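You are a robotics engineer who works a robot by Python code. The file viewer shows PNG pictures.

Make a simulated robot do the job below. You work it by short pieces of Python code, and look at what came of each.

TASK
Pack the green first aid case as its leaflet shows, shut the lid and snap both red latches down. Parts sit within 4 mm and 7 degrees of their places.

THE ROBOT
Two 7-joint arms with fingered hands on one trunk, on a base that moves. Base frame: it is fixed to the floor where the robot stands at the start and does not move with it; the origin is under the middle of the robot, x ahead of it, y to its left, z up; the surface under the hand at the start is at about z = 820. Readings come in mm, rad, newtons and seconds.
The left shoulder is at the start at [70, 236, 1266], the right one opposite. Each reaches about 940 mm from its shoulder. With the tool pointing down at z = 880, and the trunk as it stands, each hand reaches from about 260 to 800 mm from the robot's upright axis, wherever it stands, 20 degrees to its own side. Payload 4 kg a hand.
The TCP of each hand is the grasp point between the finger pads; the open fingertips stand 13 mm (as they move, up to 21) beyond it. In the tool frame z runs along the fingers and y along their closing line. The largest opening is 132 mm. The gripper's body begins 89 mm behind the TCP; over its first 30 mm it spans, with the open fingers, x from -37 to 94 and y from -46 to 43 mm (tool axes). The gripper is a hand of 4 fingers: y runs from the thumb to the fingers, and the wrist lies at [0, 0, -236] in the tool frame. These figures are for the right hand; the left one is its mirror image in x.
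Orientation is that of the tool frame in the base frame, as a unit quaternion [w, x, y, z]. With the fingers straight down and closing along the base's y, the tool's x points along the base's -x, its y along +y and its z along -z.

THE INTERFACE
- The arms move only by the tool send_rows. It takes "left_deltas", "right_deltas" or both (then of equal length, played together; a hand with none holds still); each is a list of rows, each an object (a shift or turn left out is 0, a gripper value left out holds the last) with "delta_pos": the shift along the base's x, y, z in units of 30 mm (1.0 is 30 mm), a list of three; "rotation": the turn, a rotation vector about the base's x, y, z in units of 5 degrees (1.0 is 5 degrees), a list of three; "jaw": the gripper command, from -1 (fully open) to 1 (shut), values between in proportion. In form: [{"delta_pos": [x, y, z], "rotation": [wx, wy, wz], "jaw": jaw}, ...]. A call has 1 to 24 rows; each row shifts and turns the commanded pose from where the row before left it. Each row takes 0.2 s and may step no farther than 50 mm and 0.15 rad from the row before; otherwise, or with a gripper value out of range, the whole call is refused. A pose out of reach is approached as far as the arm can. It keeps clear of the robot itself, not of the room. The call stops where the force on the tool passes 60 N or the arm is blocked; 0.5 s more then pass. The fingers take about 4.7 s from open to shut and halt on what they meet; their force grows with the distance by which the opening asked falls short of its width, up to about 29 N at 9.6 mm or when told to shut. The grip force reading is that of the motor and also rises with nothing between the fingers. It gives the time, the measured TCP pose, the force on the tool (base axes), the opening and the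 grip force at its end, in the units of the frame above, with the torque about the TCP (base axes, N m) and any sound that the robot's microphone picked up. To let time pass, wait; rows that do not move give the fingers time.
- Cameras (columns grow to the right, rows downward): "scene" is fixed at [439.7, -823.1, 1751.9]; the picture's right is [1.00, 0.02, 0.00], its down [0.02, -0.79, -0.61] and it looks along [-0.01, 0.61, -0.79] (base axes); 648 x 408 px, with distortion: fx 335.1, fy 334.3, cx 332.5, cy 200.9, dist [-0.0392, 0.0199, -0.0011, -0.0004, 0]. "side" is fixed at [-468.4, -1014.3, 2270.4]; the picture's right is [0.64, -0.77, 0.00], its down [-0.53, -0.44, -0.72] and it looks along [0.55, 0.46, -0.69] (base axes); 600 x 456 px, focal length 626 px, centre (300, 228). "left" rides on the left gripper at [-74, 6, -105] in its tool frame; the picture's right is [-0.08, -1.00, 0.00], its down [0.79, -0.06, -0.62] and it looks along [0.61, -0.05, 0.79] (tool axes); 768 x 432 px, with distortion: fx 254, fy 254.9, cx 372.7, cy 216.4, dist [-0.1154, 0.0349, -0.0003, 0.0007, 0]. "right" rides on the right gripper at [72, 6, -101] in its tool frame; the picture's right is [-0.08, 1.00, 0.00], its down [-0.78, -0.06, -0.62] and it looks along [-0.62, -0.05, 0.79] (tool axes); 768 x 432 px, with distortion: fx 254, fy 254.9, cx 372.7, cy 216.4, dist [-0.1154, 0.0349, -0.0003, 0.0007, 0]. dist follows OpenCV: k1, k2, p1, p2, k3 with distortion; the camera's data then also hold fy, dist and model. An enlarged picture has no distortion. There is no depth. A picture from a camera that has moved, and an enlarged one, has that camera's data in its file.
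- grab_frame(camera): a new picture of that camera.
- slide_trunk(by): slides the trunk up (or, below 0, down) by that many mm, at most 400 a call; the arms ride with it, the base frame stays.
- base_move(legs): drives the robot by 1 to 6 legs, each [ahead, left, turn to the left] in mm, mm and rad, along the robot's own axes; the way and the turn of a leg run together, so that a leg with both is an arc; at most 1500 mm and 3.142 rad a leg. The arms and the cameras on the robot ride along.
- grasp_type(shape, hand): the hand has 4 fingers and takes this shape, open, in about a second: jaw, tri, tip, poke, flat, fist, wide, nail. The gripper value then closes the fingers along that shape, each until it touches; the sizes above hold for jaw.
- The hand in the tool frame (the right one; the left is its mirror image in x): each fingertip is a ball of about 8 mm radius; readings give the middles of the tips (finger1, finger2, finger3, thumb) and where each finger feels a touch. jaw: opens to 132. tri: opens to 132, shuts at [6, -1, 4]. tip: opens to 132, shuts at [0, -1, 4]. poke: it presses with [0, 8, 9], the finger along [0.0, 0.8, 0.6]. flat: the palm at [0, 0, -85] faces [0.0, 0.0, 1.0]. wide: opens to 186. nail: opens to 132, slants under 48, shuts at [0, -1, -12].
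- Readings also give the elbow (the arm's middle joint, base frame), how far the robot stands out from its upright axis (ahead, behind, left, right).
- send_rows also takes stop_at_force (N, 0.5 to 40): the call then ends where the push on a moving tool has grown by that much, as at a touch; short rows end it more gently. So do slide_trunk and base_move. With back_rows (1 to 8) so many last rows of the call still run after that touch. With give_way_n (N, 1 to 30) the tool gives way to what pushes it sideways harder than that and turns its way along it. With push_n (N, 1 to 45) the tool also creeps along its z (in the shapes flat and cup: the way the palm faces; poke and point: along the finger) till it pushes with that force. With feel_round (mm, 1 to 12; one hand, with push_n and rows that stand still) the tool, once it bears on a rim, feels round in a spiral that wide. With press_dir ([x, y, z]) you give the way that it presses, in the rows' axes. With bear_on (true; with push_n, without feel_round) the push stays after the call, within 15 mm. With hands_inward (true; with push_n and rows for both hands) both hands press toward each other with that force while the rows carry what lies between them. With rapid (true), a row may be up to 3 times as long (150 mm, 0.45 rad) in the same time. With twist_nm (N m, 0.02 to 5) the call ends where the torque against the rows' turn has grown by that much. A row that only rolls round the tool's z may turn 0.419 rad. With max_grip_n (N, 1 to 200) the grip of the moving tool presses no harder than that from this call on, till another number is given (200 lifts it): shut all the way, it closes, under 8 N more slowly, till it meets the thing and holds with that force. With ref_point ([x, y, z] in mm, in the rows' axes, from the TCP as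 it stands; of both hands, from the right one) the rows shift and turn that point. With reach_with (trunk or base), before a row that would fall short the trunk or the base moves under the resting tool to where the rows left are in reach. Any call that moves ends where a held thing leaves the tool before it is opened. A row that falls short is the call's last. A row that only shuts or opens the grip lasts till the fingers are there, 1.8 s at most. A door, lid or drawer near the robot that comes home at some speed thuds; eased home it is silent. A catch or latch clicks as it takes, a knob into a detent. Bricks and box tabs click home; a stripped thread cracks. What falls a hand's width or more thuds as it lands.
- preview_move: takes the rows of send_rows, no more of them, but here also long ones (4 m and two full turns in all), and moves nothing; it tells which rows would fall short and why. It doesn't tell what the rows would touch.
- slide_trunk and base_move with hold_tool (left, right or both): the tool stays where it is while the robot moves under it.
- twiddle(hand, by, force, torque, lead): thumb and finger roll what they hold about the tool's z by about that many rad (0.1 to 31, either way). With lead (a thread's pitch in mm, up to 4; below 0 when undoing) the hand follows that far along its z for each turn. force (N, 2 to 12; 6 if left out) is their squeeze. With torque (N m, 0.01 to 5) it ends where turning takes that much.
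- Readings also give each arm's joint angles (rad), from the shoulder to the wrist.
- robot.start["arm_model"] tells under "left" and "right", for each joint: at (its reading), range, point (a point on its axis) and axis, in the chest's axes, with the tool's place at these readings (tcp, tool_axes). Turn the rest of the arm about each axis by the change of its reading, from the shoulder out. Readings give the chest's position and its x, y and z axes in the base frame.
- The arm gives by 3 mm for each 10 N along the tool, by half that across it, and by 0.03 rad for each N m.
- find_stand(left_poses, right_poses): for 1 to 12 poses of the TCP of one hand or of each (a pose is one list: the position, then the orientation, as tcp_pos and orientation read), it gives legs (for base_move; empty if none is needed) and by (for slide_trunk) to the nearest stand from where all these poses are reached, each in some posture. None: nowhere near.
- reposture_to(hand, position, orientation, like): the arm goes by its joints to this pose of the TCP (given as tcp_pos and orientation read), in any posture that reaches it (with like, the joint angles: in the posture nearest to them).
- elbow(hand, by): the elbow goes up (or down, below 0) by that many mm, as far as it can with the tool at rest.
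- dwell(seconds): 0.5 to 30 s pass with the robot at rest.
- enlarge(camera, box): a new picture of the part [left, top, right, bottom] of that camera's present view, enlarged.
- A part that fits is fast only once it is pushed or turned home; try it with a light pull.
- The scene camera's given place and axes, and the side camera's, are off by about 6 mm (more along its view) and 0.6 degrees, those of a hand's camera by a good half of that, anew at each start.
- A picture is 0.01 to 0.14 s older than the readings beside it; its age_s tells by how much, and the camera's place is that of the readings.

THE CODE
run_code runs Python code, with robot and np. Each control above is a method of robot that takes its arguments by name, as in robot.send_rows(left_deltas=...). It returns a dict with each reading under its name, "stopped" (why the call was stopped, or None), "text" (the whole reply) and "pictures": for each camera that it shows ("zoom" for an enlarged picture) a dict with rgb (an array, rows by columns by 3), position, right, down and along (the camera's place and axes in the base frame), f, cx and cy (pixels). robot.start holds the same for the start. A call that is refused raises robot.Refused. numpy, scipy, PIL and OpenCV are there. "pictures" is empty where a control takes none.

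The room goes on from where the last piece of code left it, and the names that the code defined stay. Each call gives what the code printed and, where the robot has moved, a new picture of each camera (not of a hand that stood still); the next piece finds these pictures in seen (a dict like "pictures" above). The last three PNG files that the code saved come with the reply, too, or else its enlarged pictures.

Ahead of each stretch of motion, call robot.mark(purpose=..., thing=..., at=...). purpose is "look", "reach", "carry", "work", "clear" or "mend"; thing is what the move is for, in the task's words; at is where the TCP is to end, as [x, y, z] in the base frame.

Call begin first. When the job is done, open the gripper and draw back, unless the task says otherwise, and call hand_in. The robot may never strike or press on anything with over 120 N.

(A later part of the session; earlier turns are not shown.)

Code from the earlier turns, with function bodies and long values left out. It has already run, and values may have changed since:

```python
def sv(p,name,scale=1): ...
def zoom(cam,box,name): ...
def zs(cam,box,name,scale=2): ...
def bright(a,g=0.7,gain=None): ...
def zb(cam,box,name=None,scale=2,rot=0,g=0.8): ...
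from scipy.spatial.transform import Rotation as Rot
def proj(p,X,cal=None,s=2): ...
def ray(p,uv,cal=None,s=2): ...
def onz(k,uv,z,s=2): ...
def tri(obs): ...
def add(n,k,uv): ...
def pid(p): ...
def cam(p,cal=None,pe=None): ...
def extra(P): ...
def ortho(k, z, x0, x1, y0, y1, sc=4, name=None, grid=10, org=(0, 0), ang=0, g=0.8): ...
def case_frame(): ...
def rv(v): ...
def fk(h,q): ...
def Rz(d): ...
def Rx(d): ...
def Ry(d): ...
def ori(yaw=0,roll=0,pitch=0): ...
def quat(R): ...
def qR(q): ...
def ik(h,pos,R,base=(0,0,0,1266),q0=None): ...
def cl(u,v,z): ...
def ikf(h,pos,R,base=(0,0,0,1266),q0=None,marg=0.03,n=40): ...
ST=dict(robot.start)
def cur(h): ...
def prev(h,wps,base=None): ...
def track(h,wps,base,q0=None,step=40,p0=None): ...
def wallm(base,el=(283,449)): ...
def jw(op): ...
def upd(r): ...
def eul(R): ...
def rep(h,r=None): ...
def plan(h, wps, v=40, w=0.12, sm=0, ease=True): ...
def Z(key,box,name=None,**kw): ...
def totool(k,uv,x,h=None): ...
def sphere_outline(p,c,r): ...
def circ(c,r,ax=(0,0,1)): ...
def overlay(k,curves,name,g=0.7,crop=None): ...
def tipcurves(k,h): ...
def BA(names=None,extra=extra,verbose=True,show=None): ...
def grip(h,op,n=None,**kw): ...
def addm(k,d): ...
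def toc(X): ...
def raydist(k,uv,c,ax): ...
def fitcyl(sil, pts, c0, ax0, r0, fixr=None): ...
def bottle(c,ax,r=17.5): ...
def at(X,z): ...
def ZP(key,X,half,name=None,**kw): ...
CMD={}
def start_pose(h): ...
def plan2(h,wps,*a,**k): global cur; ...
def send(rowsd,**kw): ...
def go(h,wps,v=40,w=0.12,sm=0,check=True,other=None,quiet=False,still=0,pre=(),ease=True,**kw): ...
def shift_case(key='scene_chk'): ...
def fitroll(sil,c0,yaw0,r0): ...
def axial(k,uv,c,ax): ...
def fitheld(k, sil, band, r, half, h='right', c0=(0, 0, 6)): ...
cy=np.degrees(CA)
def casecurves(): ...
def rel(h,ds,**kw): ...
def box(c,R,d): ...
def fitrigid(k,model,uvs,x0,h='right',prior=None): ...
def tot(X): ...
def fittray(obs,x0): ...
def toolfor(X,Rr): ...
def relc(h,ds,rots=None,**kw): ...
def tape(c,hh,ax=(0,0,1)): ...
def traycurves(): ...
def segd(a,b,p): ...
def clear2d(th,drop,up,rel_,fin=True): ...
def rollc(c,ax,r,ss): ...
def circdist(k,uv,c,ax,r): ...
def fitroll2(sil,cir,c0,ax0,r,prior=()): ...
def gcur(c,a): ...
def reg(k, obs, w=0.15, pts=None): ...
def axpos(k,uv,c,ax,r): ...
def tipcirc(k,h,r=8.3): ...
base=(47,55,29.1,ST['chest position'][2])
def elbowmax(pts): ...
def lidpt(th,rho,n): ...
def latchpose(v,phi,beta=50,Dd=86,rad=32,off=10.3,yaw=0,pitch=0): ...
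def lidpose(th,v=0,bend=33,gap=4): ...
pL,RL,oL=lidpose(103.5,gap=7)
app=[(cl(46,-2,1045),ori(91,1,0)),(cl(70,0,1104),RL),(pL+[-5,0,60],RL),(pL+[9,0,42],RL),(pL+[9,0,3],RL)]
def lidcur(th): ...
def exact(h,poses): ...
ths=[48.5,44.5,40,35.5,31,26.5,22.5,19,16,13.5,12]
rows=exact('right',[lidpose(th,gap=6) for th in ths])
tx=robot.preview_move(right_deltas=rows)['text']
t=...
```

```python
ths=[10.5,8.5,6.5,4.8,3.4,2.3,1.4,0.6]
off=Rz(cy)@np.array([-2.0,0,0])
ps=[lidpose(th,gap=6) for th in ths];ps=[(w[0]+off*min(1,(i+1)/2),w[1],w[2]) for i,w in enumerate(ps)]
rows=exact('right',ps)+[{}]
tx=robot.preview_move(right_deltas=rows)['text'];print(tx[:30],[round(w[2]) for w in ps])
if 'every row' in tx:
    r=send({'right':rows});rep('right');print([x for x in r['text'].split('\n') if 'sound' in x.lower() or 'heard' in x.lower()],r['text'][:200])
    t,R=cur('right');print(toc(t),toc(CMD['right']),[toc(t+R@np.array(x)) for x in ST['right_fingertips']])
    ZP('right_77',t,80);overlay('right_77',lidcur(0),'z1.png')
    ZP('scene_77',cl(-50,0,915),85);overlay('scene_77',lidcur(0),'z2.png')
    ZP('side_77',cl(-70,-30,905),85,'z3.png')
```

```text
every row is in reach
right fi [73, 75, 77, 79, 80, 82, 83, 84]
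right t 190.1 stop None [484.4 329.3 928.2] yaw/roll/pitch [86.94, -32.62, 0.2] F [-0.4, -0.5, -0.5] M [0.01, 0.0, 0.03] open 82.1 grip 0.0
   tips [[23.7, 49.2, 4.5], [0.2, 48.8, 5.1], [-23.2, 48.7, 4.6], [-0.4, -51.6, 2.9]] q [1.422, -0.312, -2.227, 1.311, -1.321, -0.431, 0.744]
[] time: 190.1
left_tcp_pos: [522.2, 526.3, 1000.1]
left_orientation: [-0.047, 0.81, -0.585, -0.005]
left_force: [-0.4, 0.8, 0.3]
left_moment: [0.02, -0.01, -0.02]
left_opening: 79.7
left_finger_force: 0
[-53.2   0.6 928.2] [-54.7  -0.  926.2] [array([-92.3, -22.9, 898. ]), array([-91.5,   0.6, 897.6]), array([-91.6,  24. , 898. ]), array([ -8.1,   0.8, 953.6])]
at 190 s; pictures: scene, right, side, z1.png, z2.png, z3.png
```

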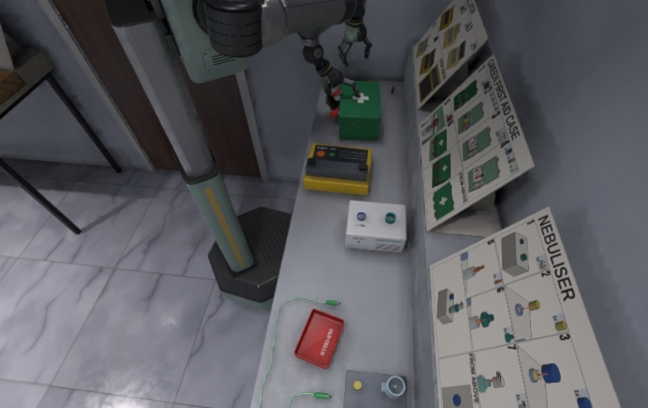

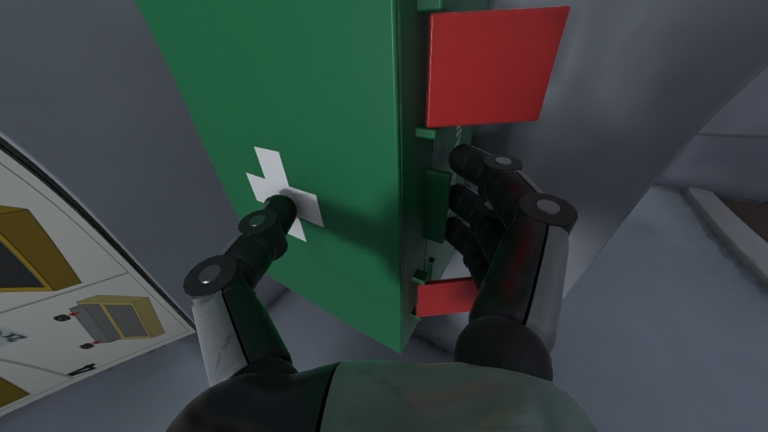

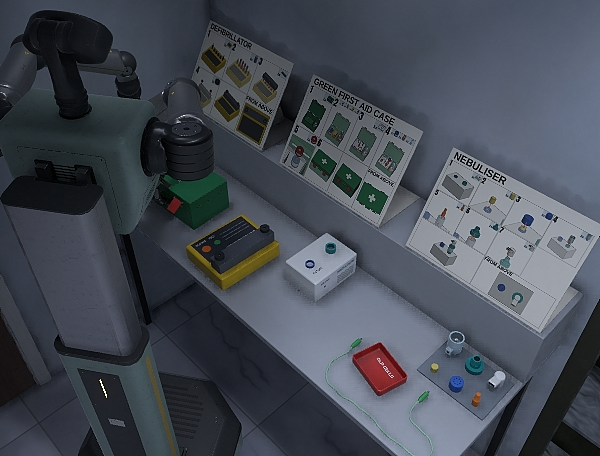

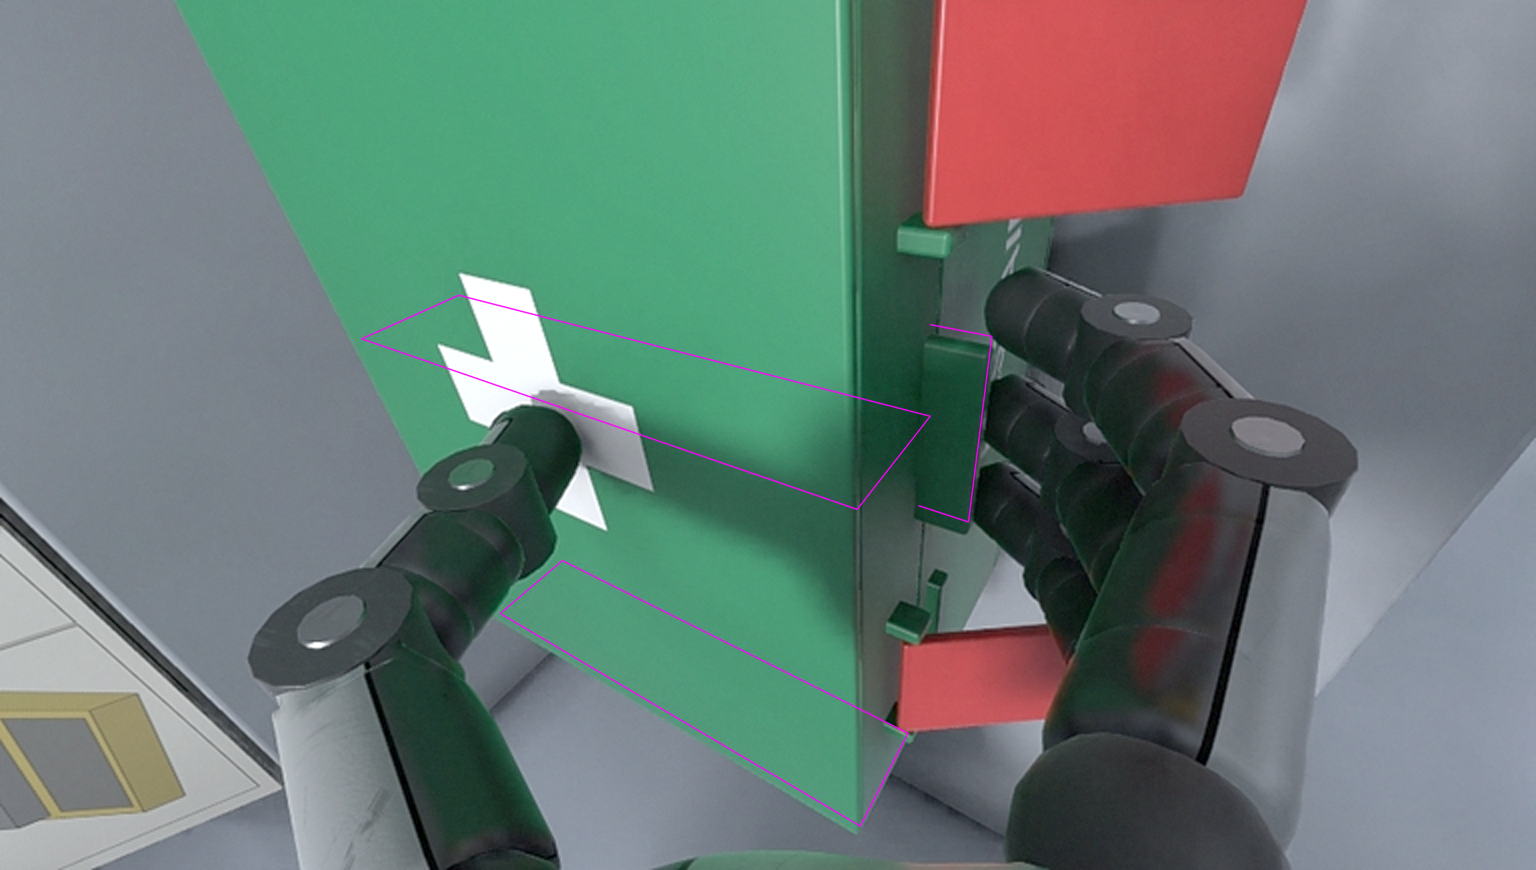

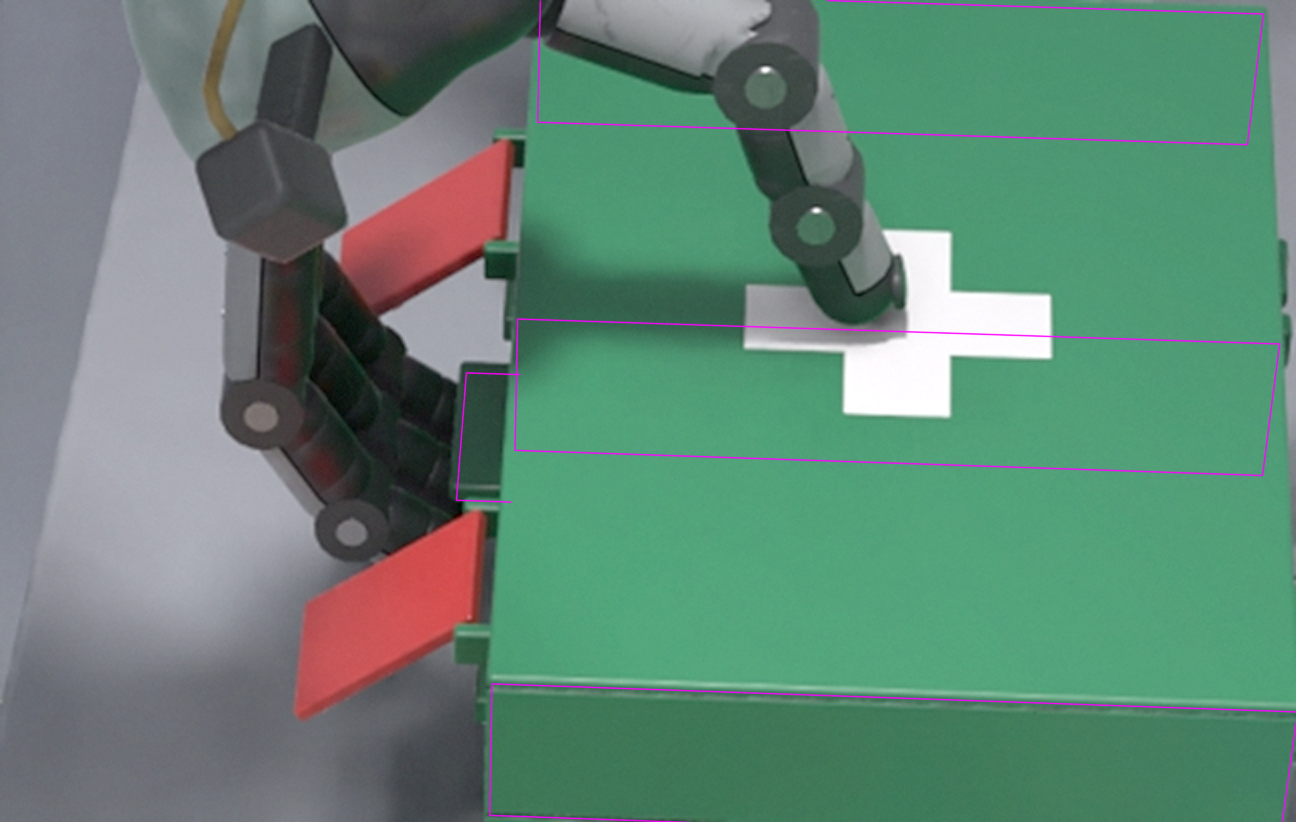

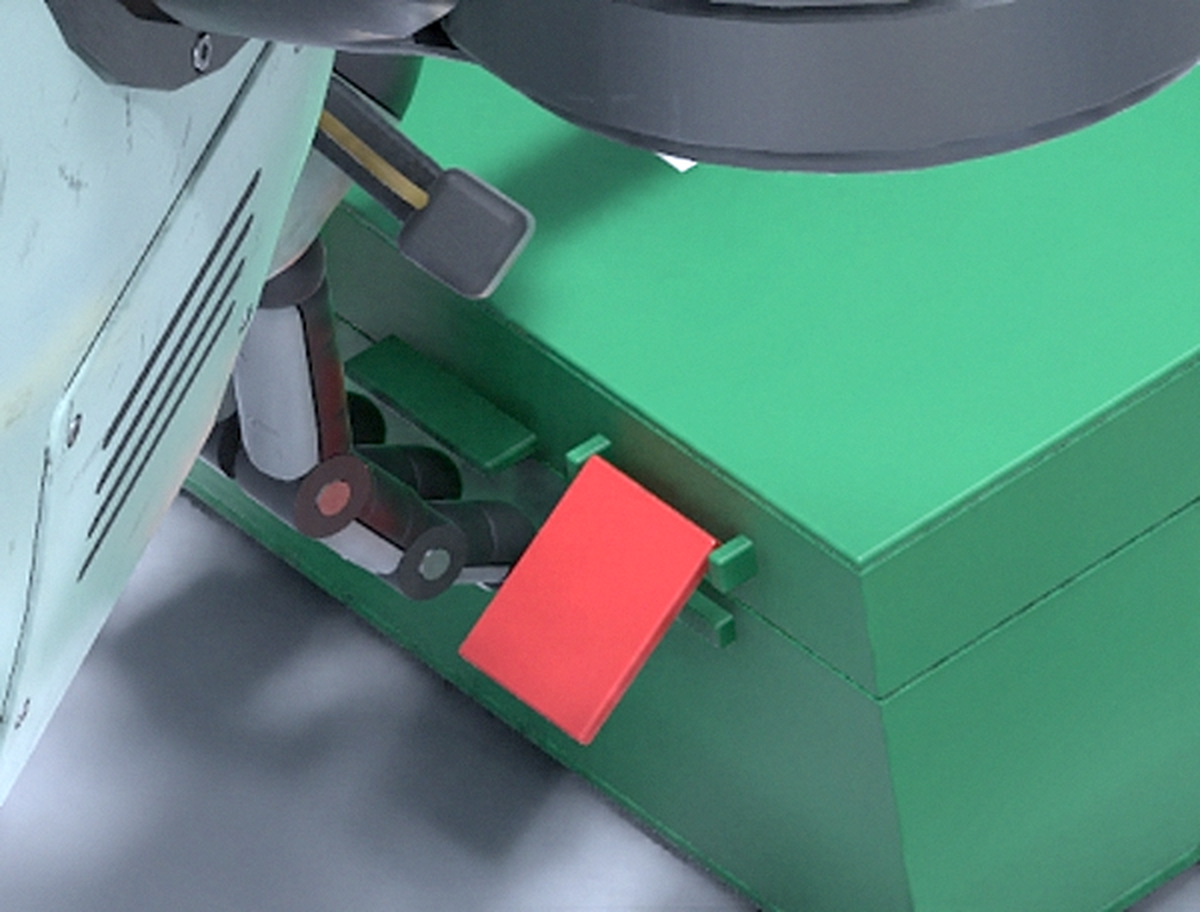

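```python
for n_,o in dict(ti={'side_77':(595,456),'scene_77':(481,511)},to={'side_77':(715,541),'scene_77':(472,619)},bi={'side_77':(460,652),'scene_77':(306,605)},bo={'side_77':(581,738),'scene_77':(296,712)},corner={'side_77':(860,561),'scene_77':(490,677)},rim={'side_77':(880,699),'scene_77':(487,815)},lugt={'side_77':(722,562),'scene_77':(457,636)},lugb={'side_77':(727,592),'scene_77':(456,661)},catch={'side_77':(724,624),'scene_77':(477,703)}).items(): print(n_,toc(tri(o)))
print(toc(tri({'side_77':(595,456),'right_77':(934,224)})),toc(tri({'side_77':(460,652),'right_77':(1243,194)})))
print(ST['right_elbow'],ST['left_elbow'],ST['chest position'])
```

```text
ti [-84.3 -46.6 926.7]
to [-84.5 -81.5 926.7]
bi [-120.5  -47.1  902.1]
bo [-120.3  -82.1  902.3]
corner [ -79.4 -119.1  941.7]
rim [ -79.5 -118.7  907.5]
lugt [-87.2 -86.8 926.6]
lugb [-87.5 -87.1 920.1]
catch [-83.3 -78.  903.2]
[-84.1 -45.7 926. ] [-120.3  -46.3  901.8]
[438.8, 150.1, 1366.9] [248.9, 537.1, 1436.3] [54.8, 59.9, 1432.0]
at 190 s; pictures: none, as the robot has not moved
```

```python
def fpose(u,v,z,beta=33,Dd=112):
    Rr=ori(90+cy,-beta,0);return cl(u,v,z)-Rr@np.array([0,Dd/2-1.2,4.9]),Rr,Dd-17.5
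def lpose(v,phi,rad=32,extra=0,**k):
    a=np.radians(phi);off=10.6-extra
    return fpose(-85-rad*np.sin(a)-off*np.cos(a),v,923.4-rad*np.cos(a)+off*np.sin(a),**k)
def longrows(h,wps):
    return [{k:v for k,v in r_.items() if k!='jaw'} for r_ in exact(h,wps)]
RH=ori(90+cy,0,0);LH=cl(42,0,958)
wr=[fpose(-106,0,900),fpose(-123,-5,925),fpose(-123,-53,921)]
wl=[(cl(15,130,1000),ori(98,-2,-2)),(cl(42,15,990),RH),(LH,RH)]
more=[lpose(-53,56),lpose(-53,0),fpose(-112,-50,900),fpose(-123,0,926),fpose(-123,53,921),lpose(53,56),lpose(53,0,extra=3)]
rr=longrows('right',wr+more);rl=longrows('left',wl)+[{}]*len(more)
print(robot.preview_move(right_deltas=rr,left_deltas=rl)['text'])
e,Q,E=track('right',wr+more,base,q0=ST['right_joint angles']);print(np.round(e,1),[np.round(q,2).tolist() for q in Q]);print(E[-3][3:],E[-1][3:])
e,Q,E=track('left',wl,base,q0=ST['left_joint angles']);print(np.round(e,1),Q[-1],E[-1][3:])
```

```text
every row is in reach
left fingertips at the last pose, as now bent (base frame): [[533.0, 348.0, 953.0], [532.0, 325.0, 952.0], [531.0, 302.0, 952.0], [629.0, 320.0, 954.0]]
right fingertips at the last pose, as now bent (base frame): [[452.0, 360.0, 895.0], [453.0, 383.0, 895.0], [454.0, 406.0, 895.0], [536.0, 379.0, 952.0]]
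[0.  0.  0.  0.2 0.  0.  0.  0.  0.2 0. ] [[1.43, -0.32, -2.22, 1.31, -1.33, -0.43, 0.75], [1.47, -0.32, -2.17, 1.41, -1.41, -0.42, 0.83], [1.48, -0.24, -2.19, 1.6, -1.44, -0.48, 0.95], [1.47, -0.23, -2.2, 1.58, -1.42, -0.49, 0.93], [1.43, -0.2, -2.25, 1.51, -1.34, -0.51, 0.84], [1.44, -0.23, -2.22, 1.53, -1.38, -0.5, 0.89], [1.47, -0.33, -2.17, 1.39, -1.41, -0.42, 0.82], [1.33, -0.39, -2.03, 1.06, -1.44, -0.52, 0.57], [1.32, -0.39, -2.04, 1.04, -1.42, -0.52, 0.55], [1.29, -0.37, -2.09, 0.96, -1.33, -0.52, 0.45]]
[[ 405.5  167.3 1344.2]
 [ 323.6  410.8 1228.1]
 [ 331.9  389.2 1153.2]
 [ 361.9  387.8 1107.1]] [[ 408.2  160.6 1329.4]
 [ 355.4  405.3 1199.7]
 [ 362.3  387.7 1123.5]
 [ 392.3  386.3 1077.5]]
[0.  0.1 0.1] [ 1.5 -0.2 -2.2  0.9 -1.1  0.3 -1. ] [[ 326.   390.7 1390.8]
 [ 565.7  305.1 1269.3]
 [ 579.4  324.  1194.4]
 [ 579.4  324.  1139.4]]
at 190 s; pictures: scene, side
```

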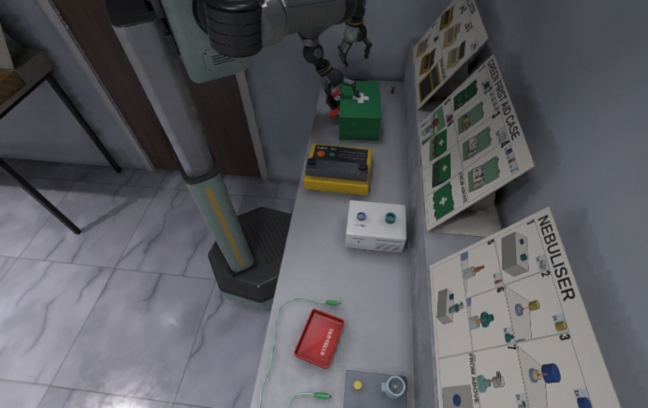

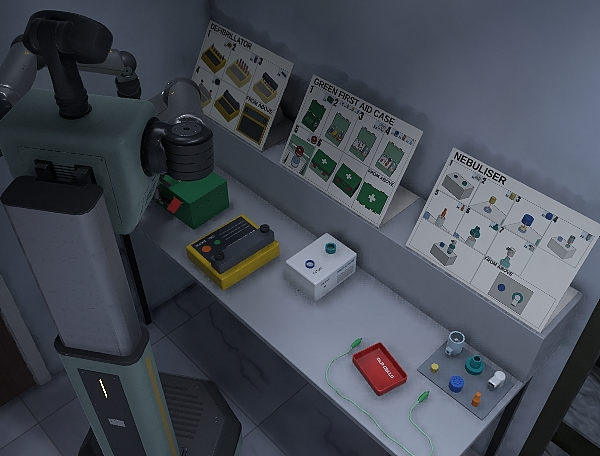

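```python
LH=cl(45,0,959)
t,R=cur('right')
wr=[(CMD['right']+Rz(cy)@np.array([-12,0,4]),ori(90+cy,-33,0),94.5),fpose(-124,-3,926),fpose(-124,-53,923)]
wl=[(cl(15,130,1000),ori(98,-2,-2),20),(cl(45,15,992),RH),(LH,RH)]
rr=plan2('right',wr,13,0.12,4,True);rl=plan2('left',wl,24,0.12,10,True)
n=max(len(rr),len(rl))+1;print(len(rr),len(rl));rr+=[{}]*(n-len(rr));rl+=[{}]*(n-len(rl))
tx=robot.preview_move(right_deltas=rr,left_deltas=rl)['text'];print(tx[:30])
if 'every row' in tx:
    robot.mark(purpose='reach',thing='right red latch',at=wr[-1][0].tolist())
    r=send({'right':rr,'left':rl});rep('right');rep('left');print(ST['left_elbow'],ST['right_elbow'])
    t,R=cur('right');print(toc(t),toc(CMD['right']),[toc(t+R@np.array(x)) for x in ST['right_fingertips']])
    ZP('scene_78',cl(-30,-20,935),90,'z1.png')
    ZP('side_78',cl(-80,-50,915),70,'z2.png')
```

```text
9 11
every row is in reach
left fin
right t 192.8 stop None [455.8 275.9 959.2] yaw/roll/pitch [87.26, -33.12, -0.39] F [-0.2, 0.4, 0.4] M [0.0, 0.0, 0.02] open 93.5 grip 0.1
   tips [[23.0, 54.7, 4.7], [0.3, 55.3, 5.8], [-22.7, 54.9, 5.2], [0.5, -56.3, 3.4]] q [1.524, -0.271, -2.227, 1.642, -1.412, -0.442, 1.012]
left t 192.8 stop None [580.8 318.9 958.6] yaw/roll/pitch [87.0, 0.17, -0.16] F [-0.4, -0.4, -0.4] M [0.0, 0.02, 0.01] open 19.2 grip 0.1
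   tips [[-23.0, 18.2, 6.2], [0.2, 18.9, 5.3], [22.5, 19.4, 6.0], [0.4, -19.7, 4.7]] q [1.52, -0.134, -2.159, 0.949, -1.056, 0.276, -0.953]
[333.1, 396.2, 1398.5] [454.9, 143.1, 1398.0]
[-79.1 -54.1 959.2] [-81.1 -53.2 956.5] [array([-122.2,  -77.2,  925.2]), array([-122.2,  -54.5,  924.1]), array([-122.4,  -31.5,  925. ]), array([-30.1, -54.5, 987.1])]
at 193 s; pictures: scene, right, left, side, z1.png, z2.png
```

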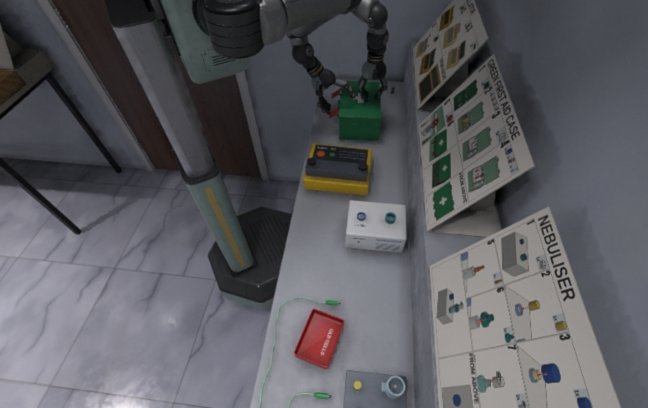

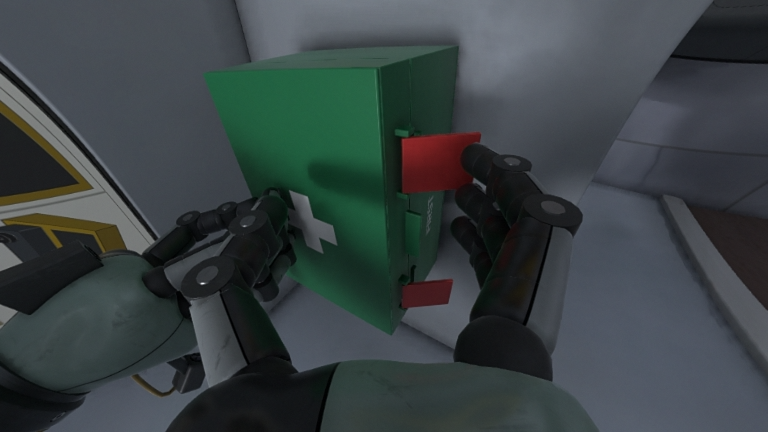

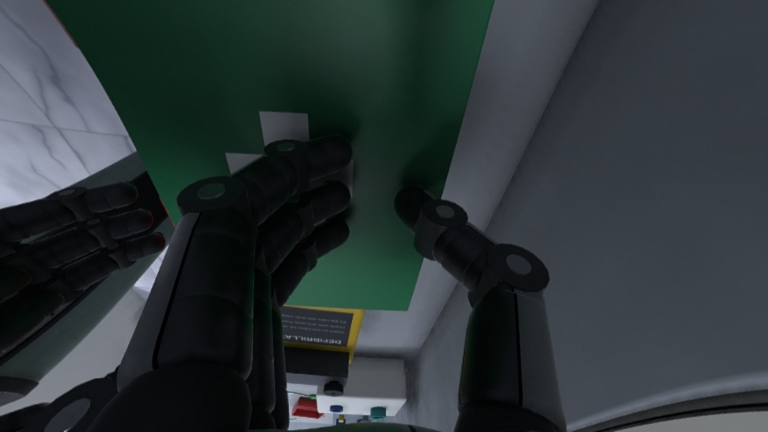

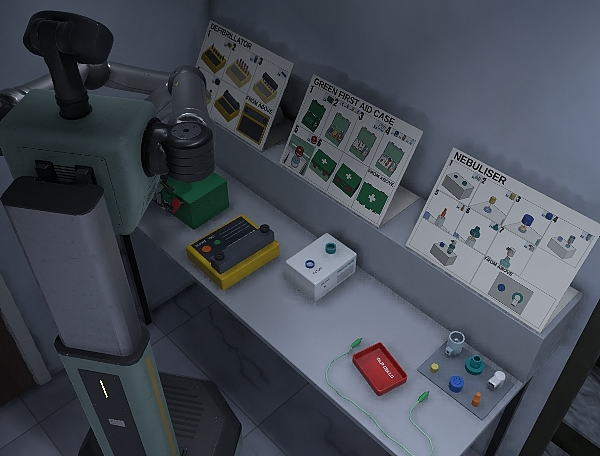

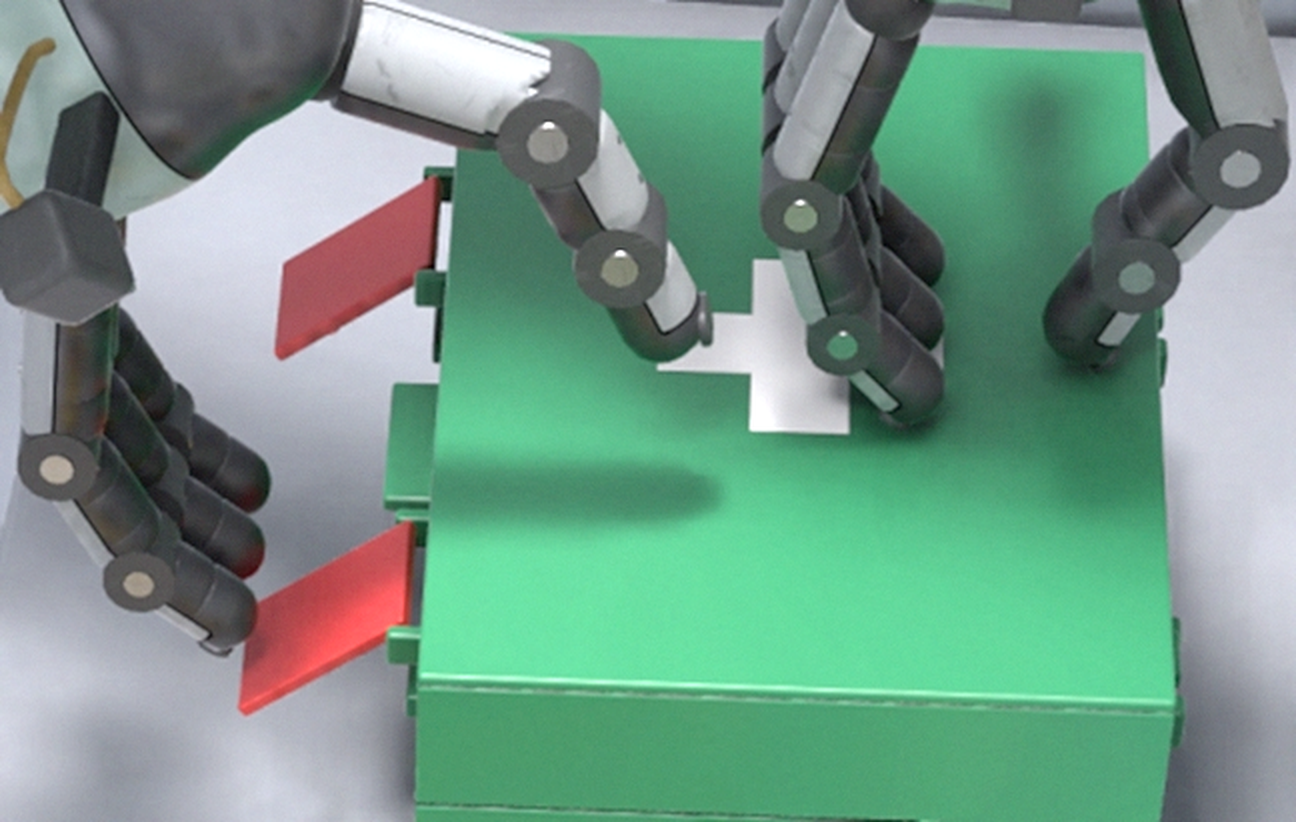

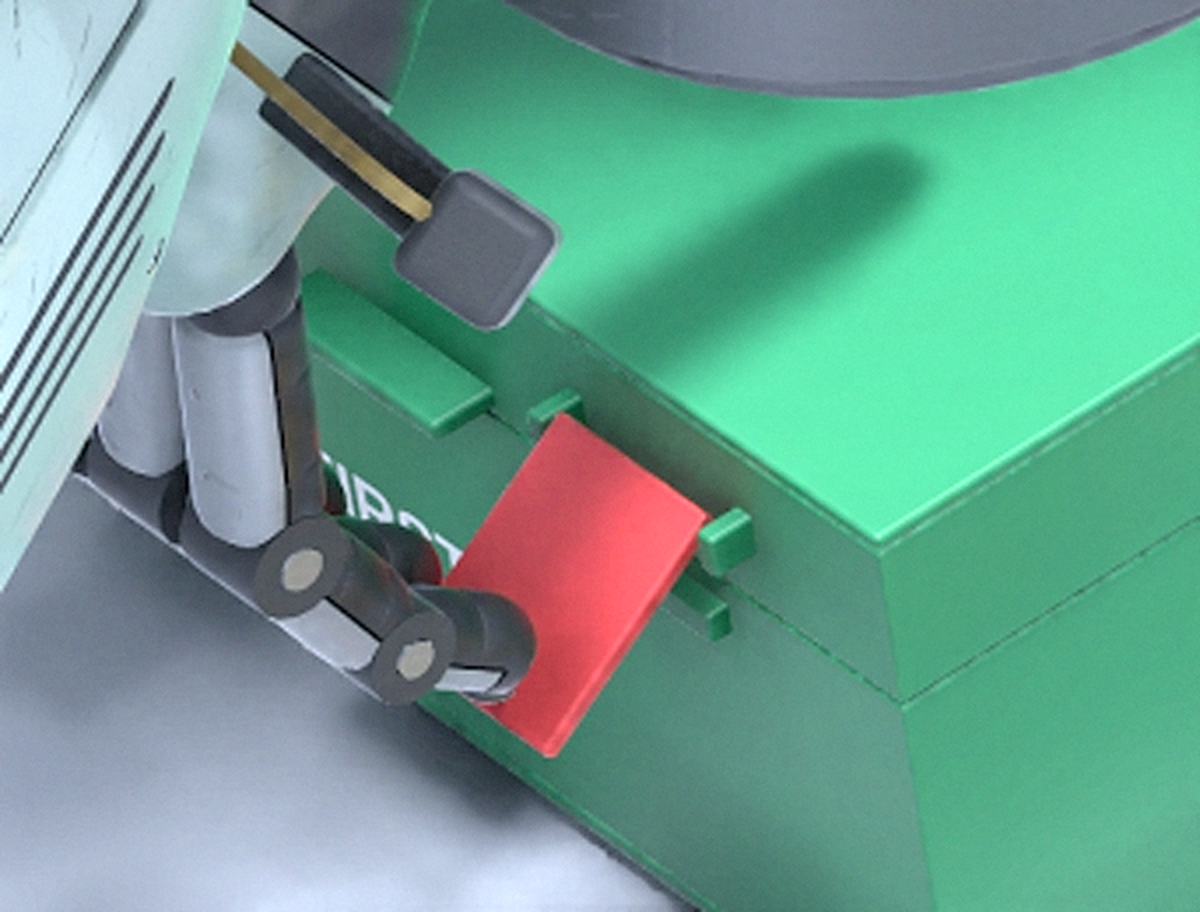

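```python
robot.mark(purpose='work',thing='lid',at=cl(45,0,953).tolist())
r=send({'left':[{},{},{},{}]},push_n=14,bear_on=True);rep('left')
print([x for x in r['text'].split('\n') if not x.startswith(('left_','right_','chest','time'))])
ZP('scene_79',cl(-10,-20,935),90,'z1.png');
```

```text
left t 194.1 stop None [581.4 319.5 957.8] yaw/roll/pitch [87.24, -0.24, -0.25] F [-0.1, 0.0, 14.3] M [-0.06, 0.03, 0.02] open 21.2 grip 5.7
   tips [[-23.1, 17.1, 5.6], [0.0, 18.0, 5.0], [23.2, 17.7, 4.9], [-0.6, -20.2, 3.5]] q [1.513, -0.143, -2.164, 0.93, -1.051, 0.279, -0.958]
   > left_mean force: [-0.78, 0.52, 11.82]
   > left_touch: [[-20.8, 16.9, 13.7], [1.5, 16.7, 13.7], [25.0, 17.2, 14.0], [1.6, -22.5, 14.2]]
   > right_mean force: [-0.05, 0.0, 0.05]
["left joints allow a turn about the tool's z of: [2.269, -4.363]", 'trunk travel left (down, up): [-911.0, 29.0]', 'robot x, y, heading: [47.1, 54.8, 0.508]', 'stands out: [653.0, 288.0, 301.0, 306.0]']
at 194 s; pictures: scene, side, z1.png
```

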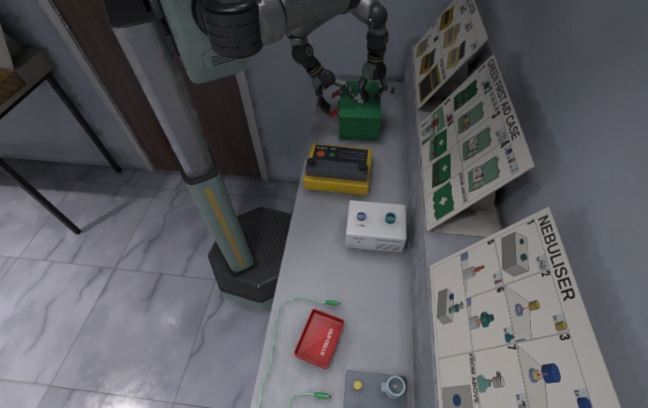

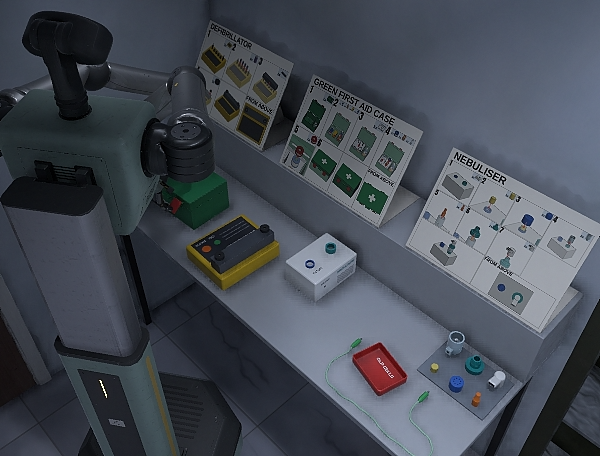

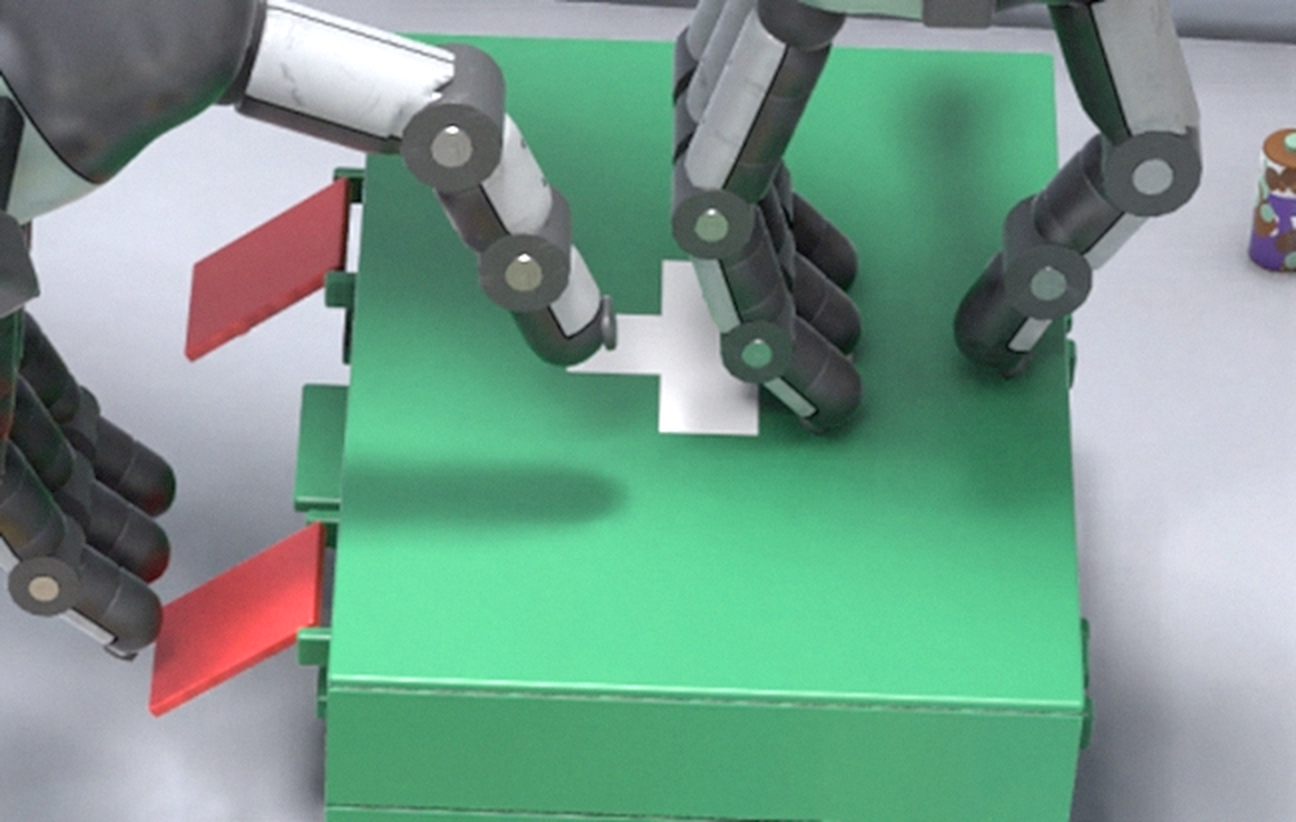

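```python
def other_text(r): print([x for x in r['text'].split('\n') if not x.startswith(('left_','right_','chest','time','trunk','robot x','stands','left joints','right joints'))])
ps=[lpose(-53,60),lpose(-53,50),lpose(-53,40),lpose(-53,30),lpose(-53,20),lpose(-53,11),lpose(-53,4),lpose(-53,0,extra=1)]
rows=longrows('right',ps)+[{}]
robot.mark(purpose='work',thing='right red latch',at=ps[-1][0].tolist())
r=send({'right':rows},stop_at_force=16);rep('right');rep('left');other_text(r)
t,R=cur('right');print(toc(t),[toc(t+R@np.array(x)) for x in ST['right_fingertips']])
ZP('scene_80',cl(-70,-20,915),70,'z1.png')
ZP('side_80',cl(-80,-50,905),60,'z2.png')
ZP('right_80',cl(-85,-64,905),45,'z3.png');
```

```text
right t 197.3 stop None [484.7 276.4 926.2] yaw/roll/pitch [87.0, -32.87, 0.13] F [-1.6, -0.7, 0.3] M [-0.02, 0.1, 0.05] open 95.3 grip 0.0
   tips [[22.9, 56.5, 6.0], [-0.2, 55.5, 5.4], [-22.7, 54.9, 5.2], [0.5, -56.3, 3.4]] q [1.471, -0.239, -2.286, 1.522, -1.309, -0.464, 0.878]
   > left_touch: [[-23.2, 13.8, 13.6], [-0.3, 15.7, 13.5], [22.6, 14.8, 12.3], [1.0, -18.0, 12.9]]
   > right_touch: [[22.8, 51.4, 8.8], [0.3, 50.3, 9.9], -, -]
   > heard: click
left t 197.3 stop None [579.9 319.4 956.3] yaw/roll/pitch [87.16, 0.08, -0.08] F [-2.0, -0.3, 13.9] M [-0.04, 0.12, -0.03] open 20.5 grip 1.2
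   tips [[-22.8, 16.1, 3.6], [0.3, 16.5, 4.2], [22.6, 17.0, 4.0], [-0.4, -16.0, 2.3]] q [1.51, -0.147, -2.168, 0.918, -1.052, 0.291, -0.965]
   > left_touch: [[-23.2, 13.8, 13.6], [-0.3, 15.7, 13.5], [22.6, 14.8, 12.3], [1.0, -18.0, 12.9]]
   > right_touch: [[22.8, 51.4, 8.8], [0.3, 50.3, 9.9], -, -]
   > heard: click
['heard: click']
[-50.3 -52.2 926.2] [array([-94.5, -75. , 890.5]), array([-93.9, -51.9, 891.5]), array([-93.4, -29.4, 892. ]), array([ -1.1, -52.9, 953.9])]
at 197 s; pictures: scene, right, side, z1.png, z2.png, z3.png
```

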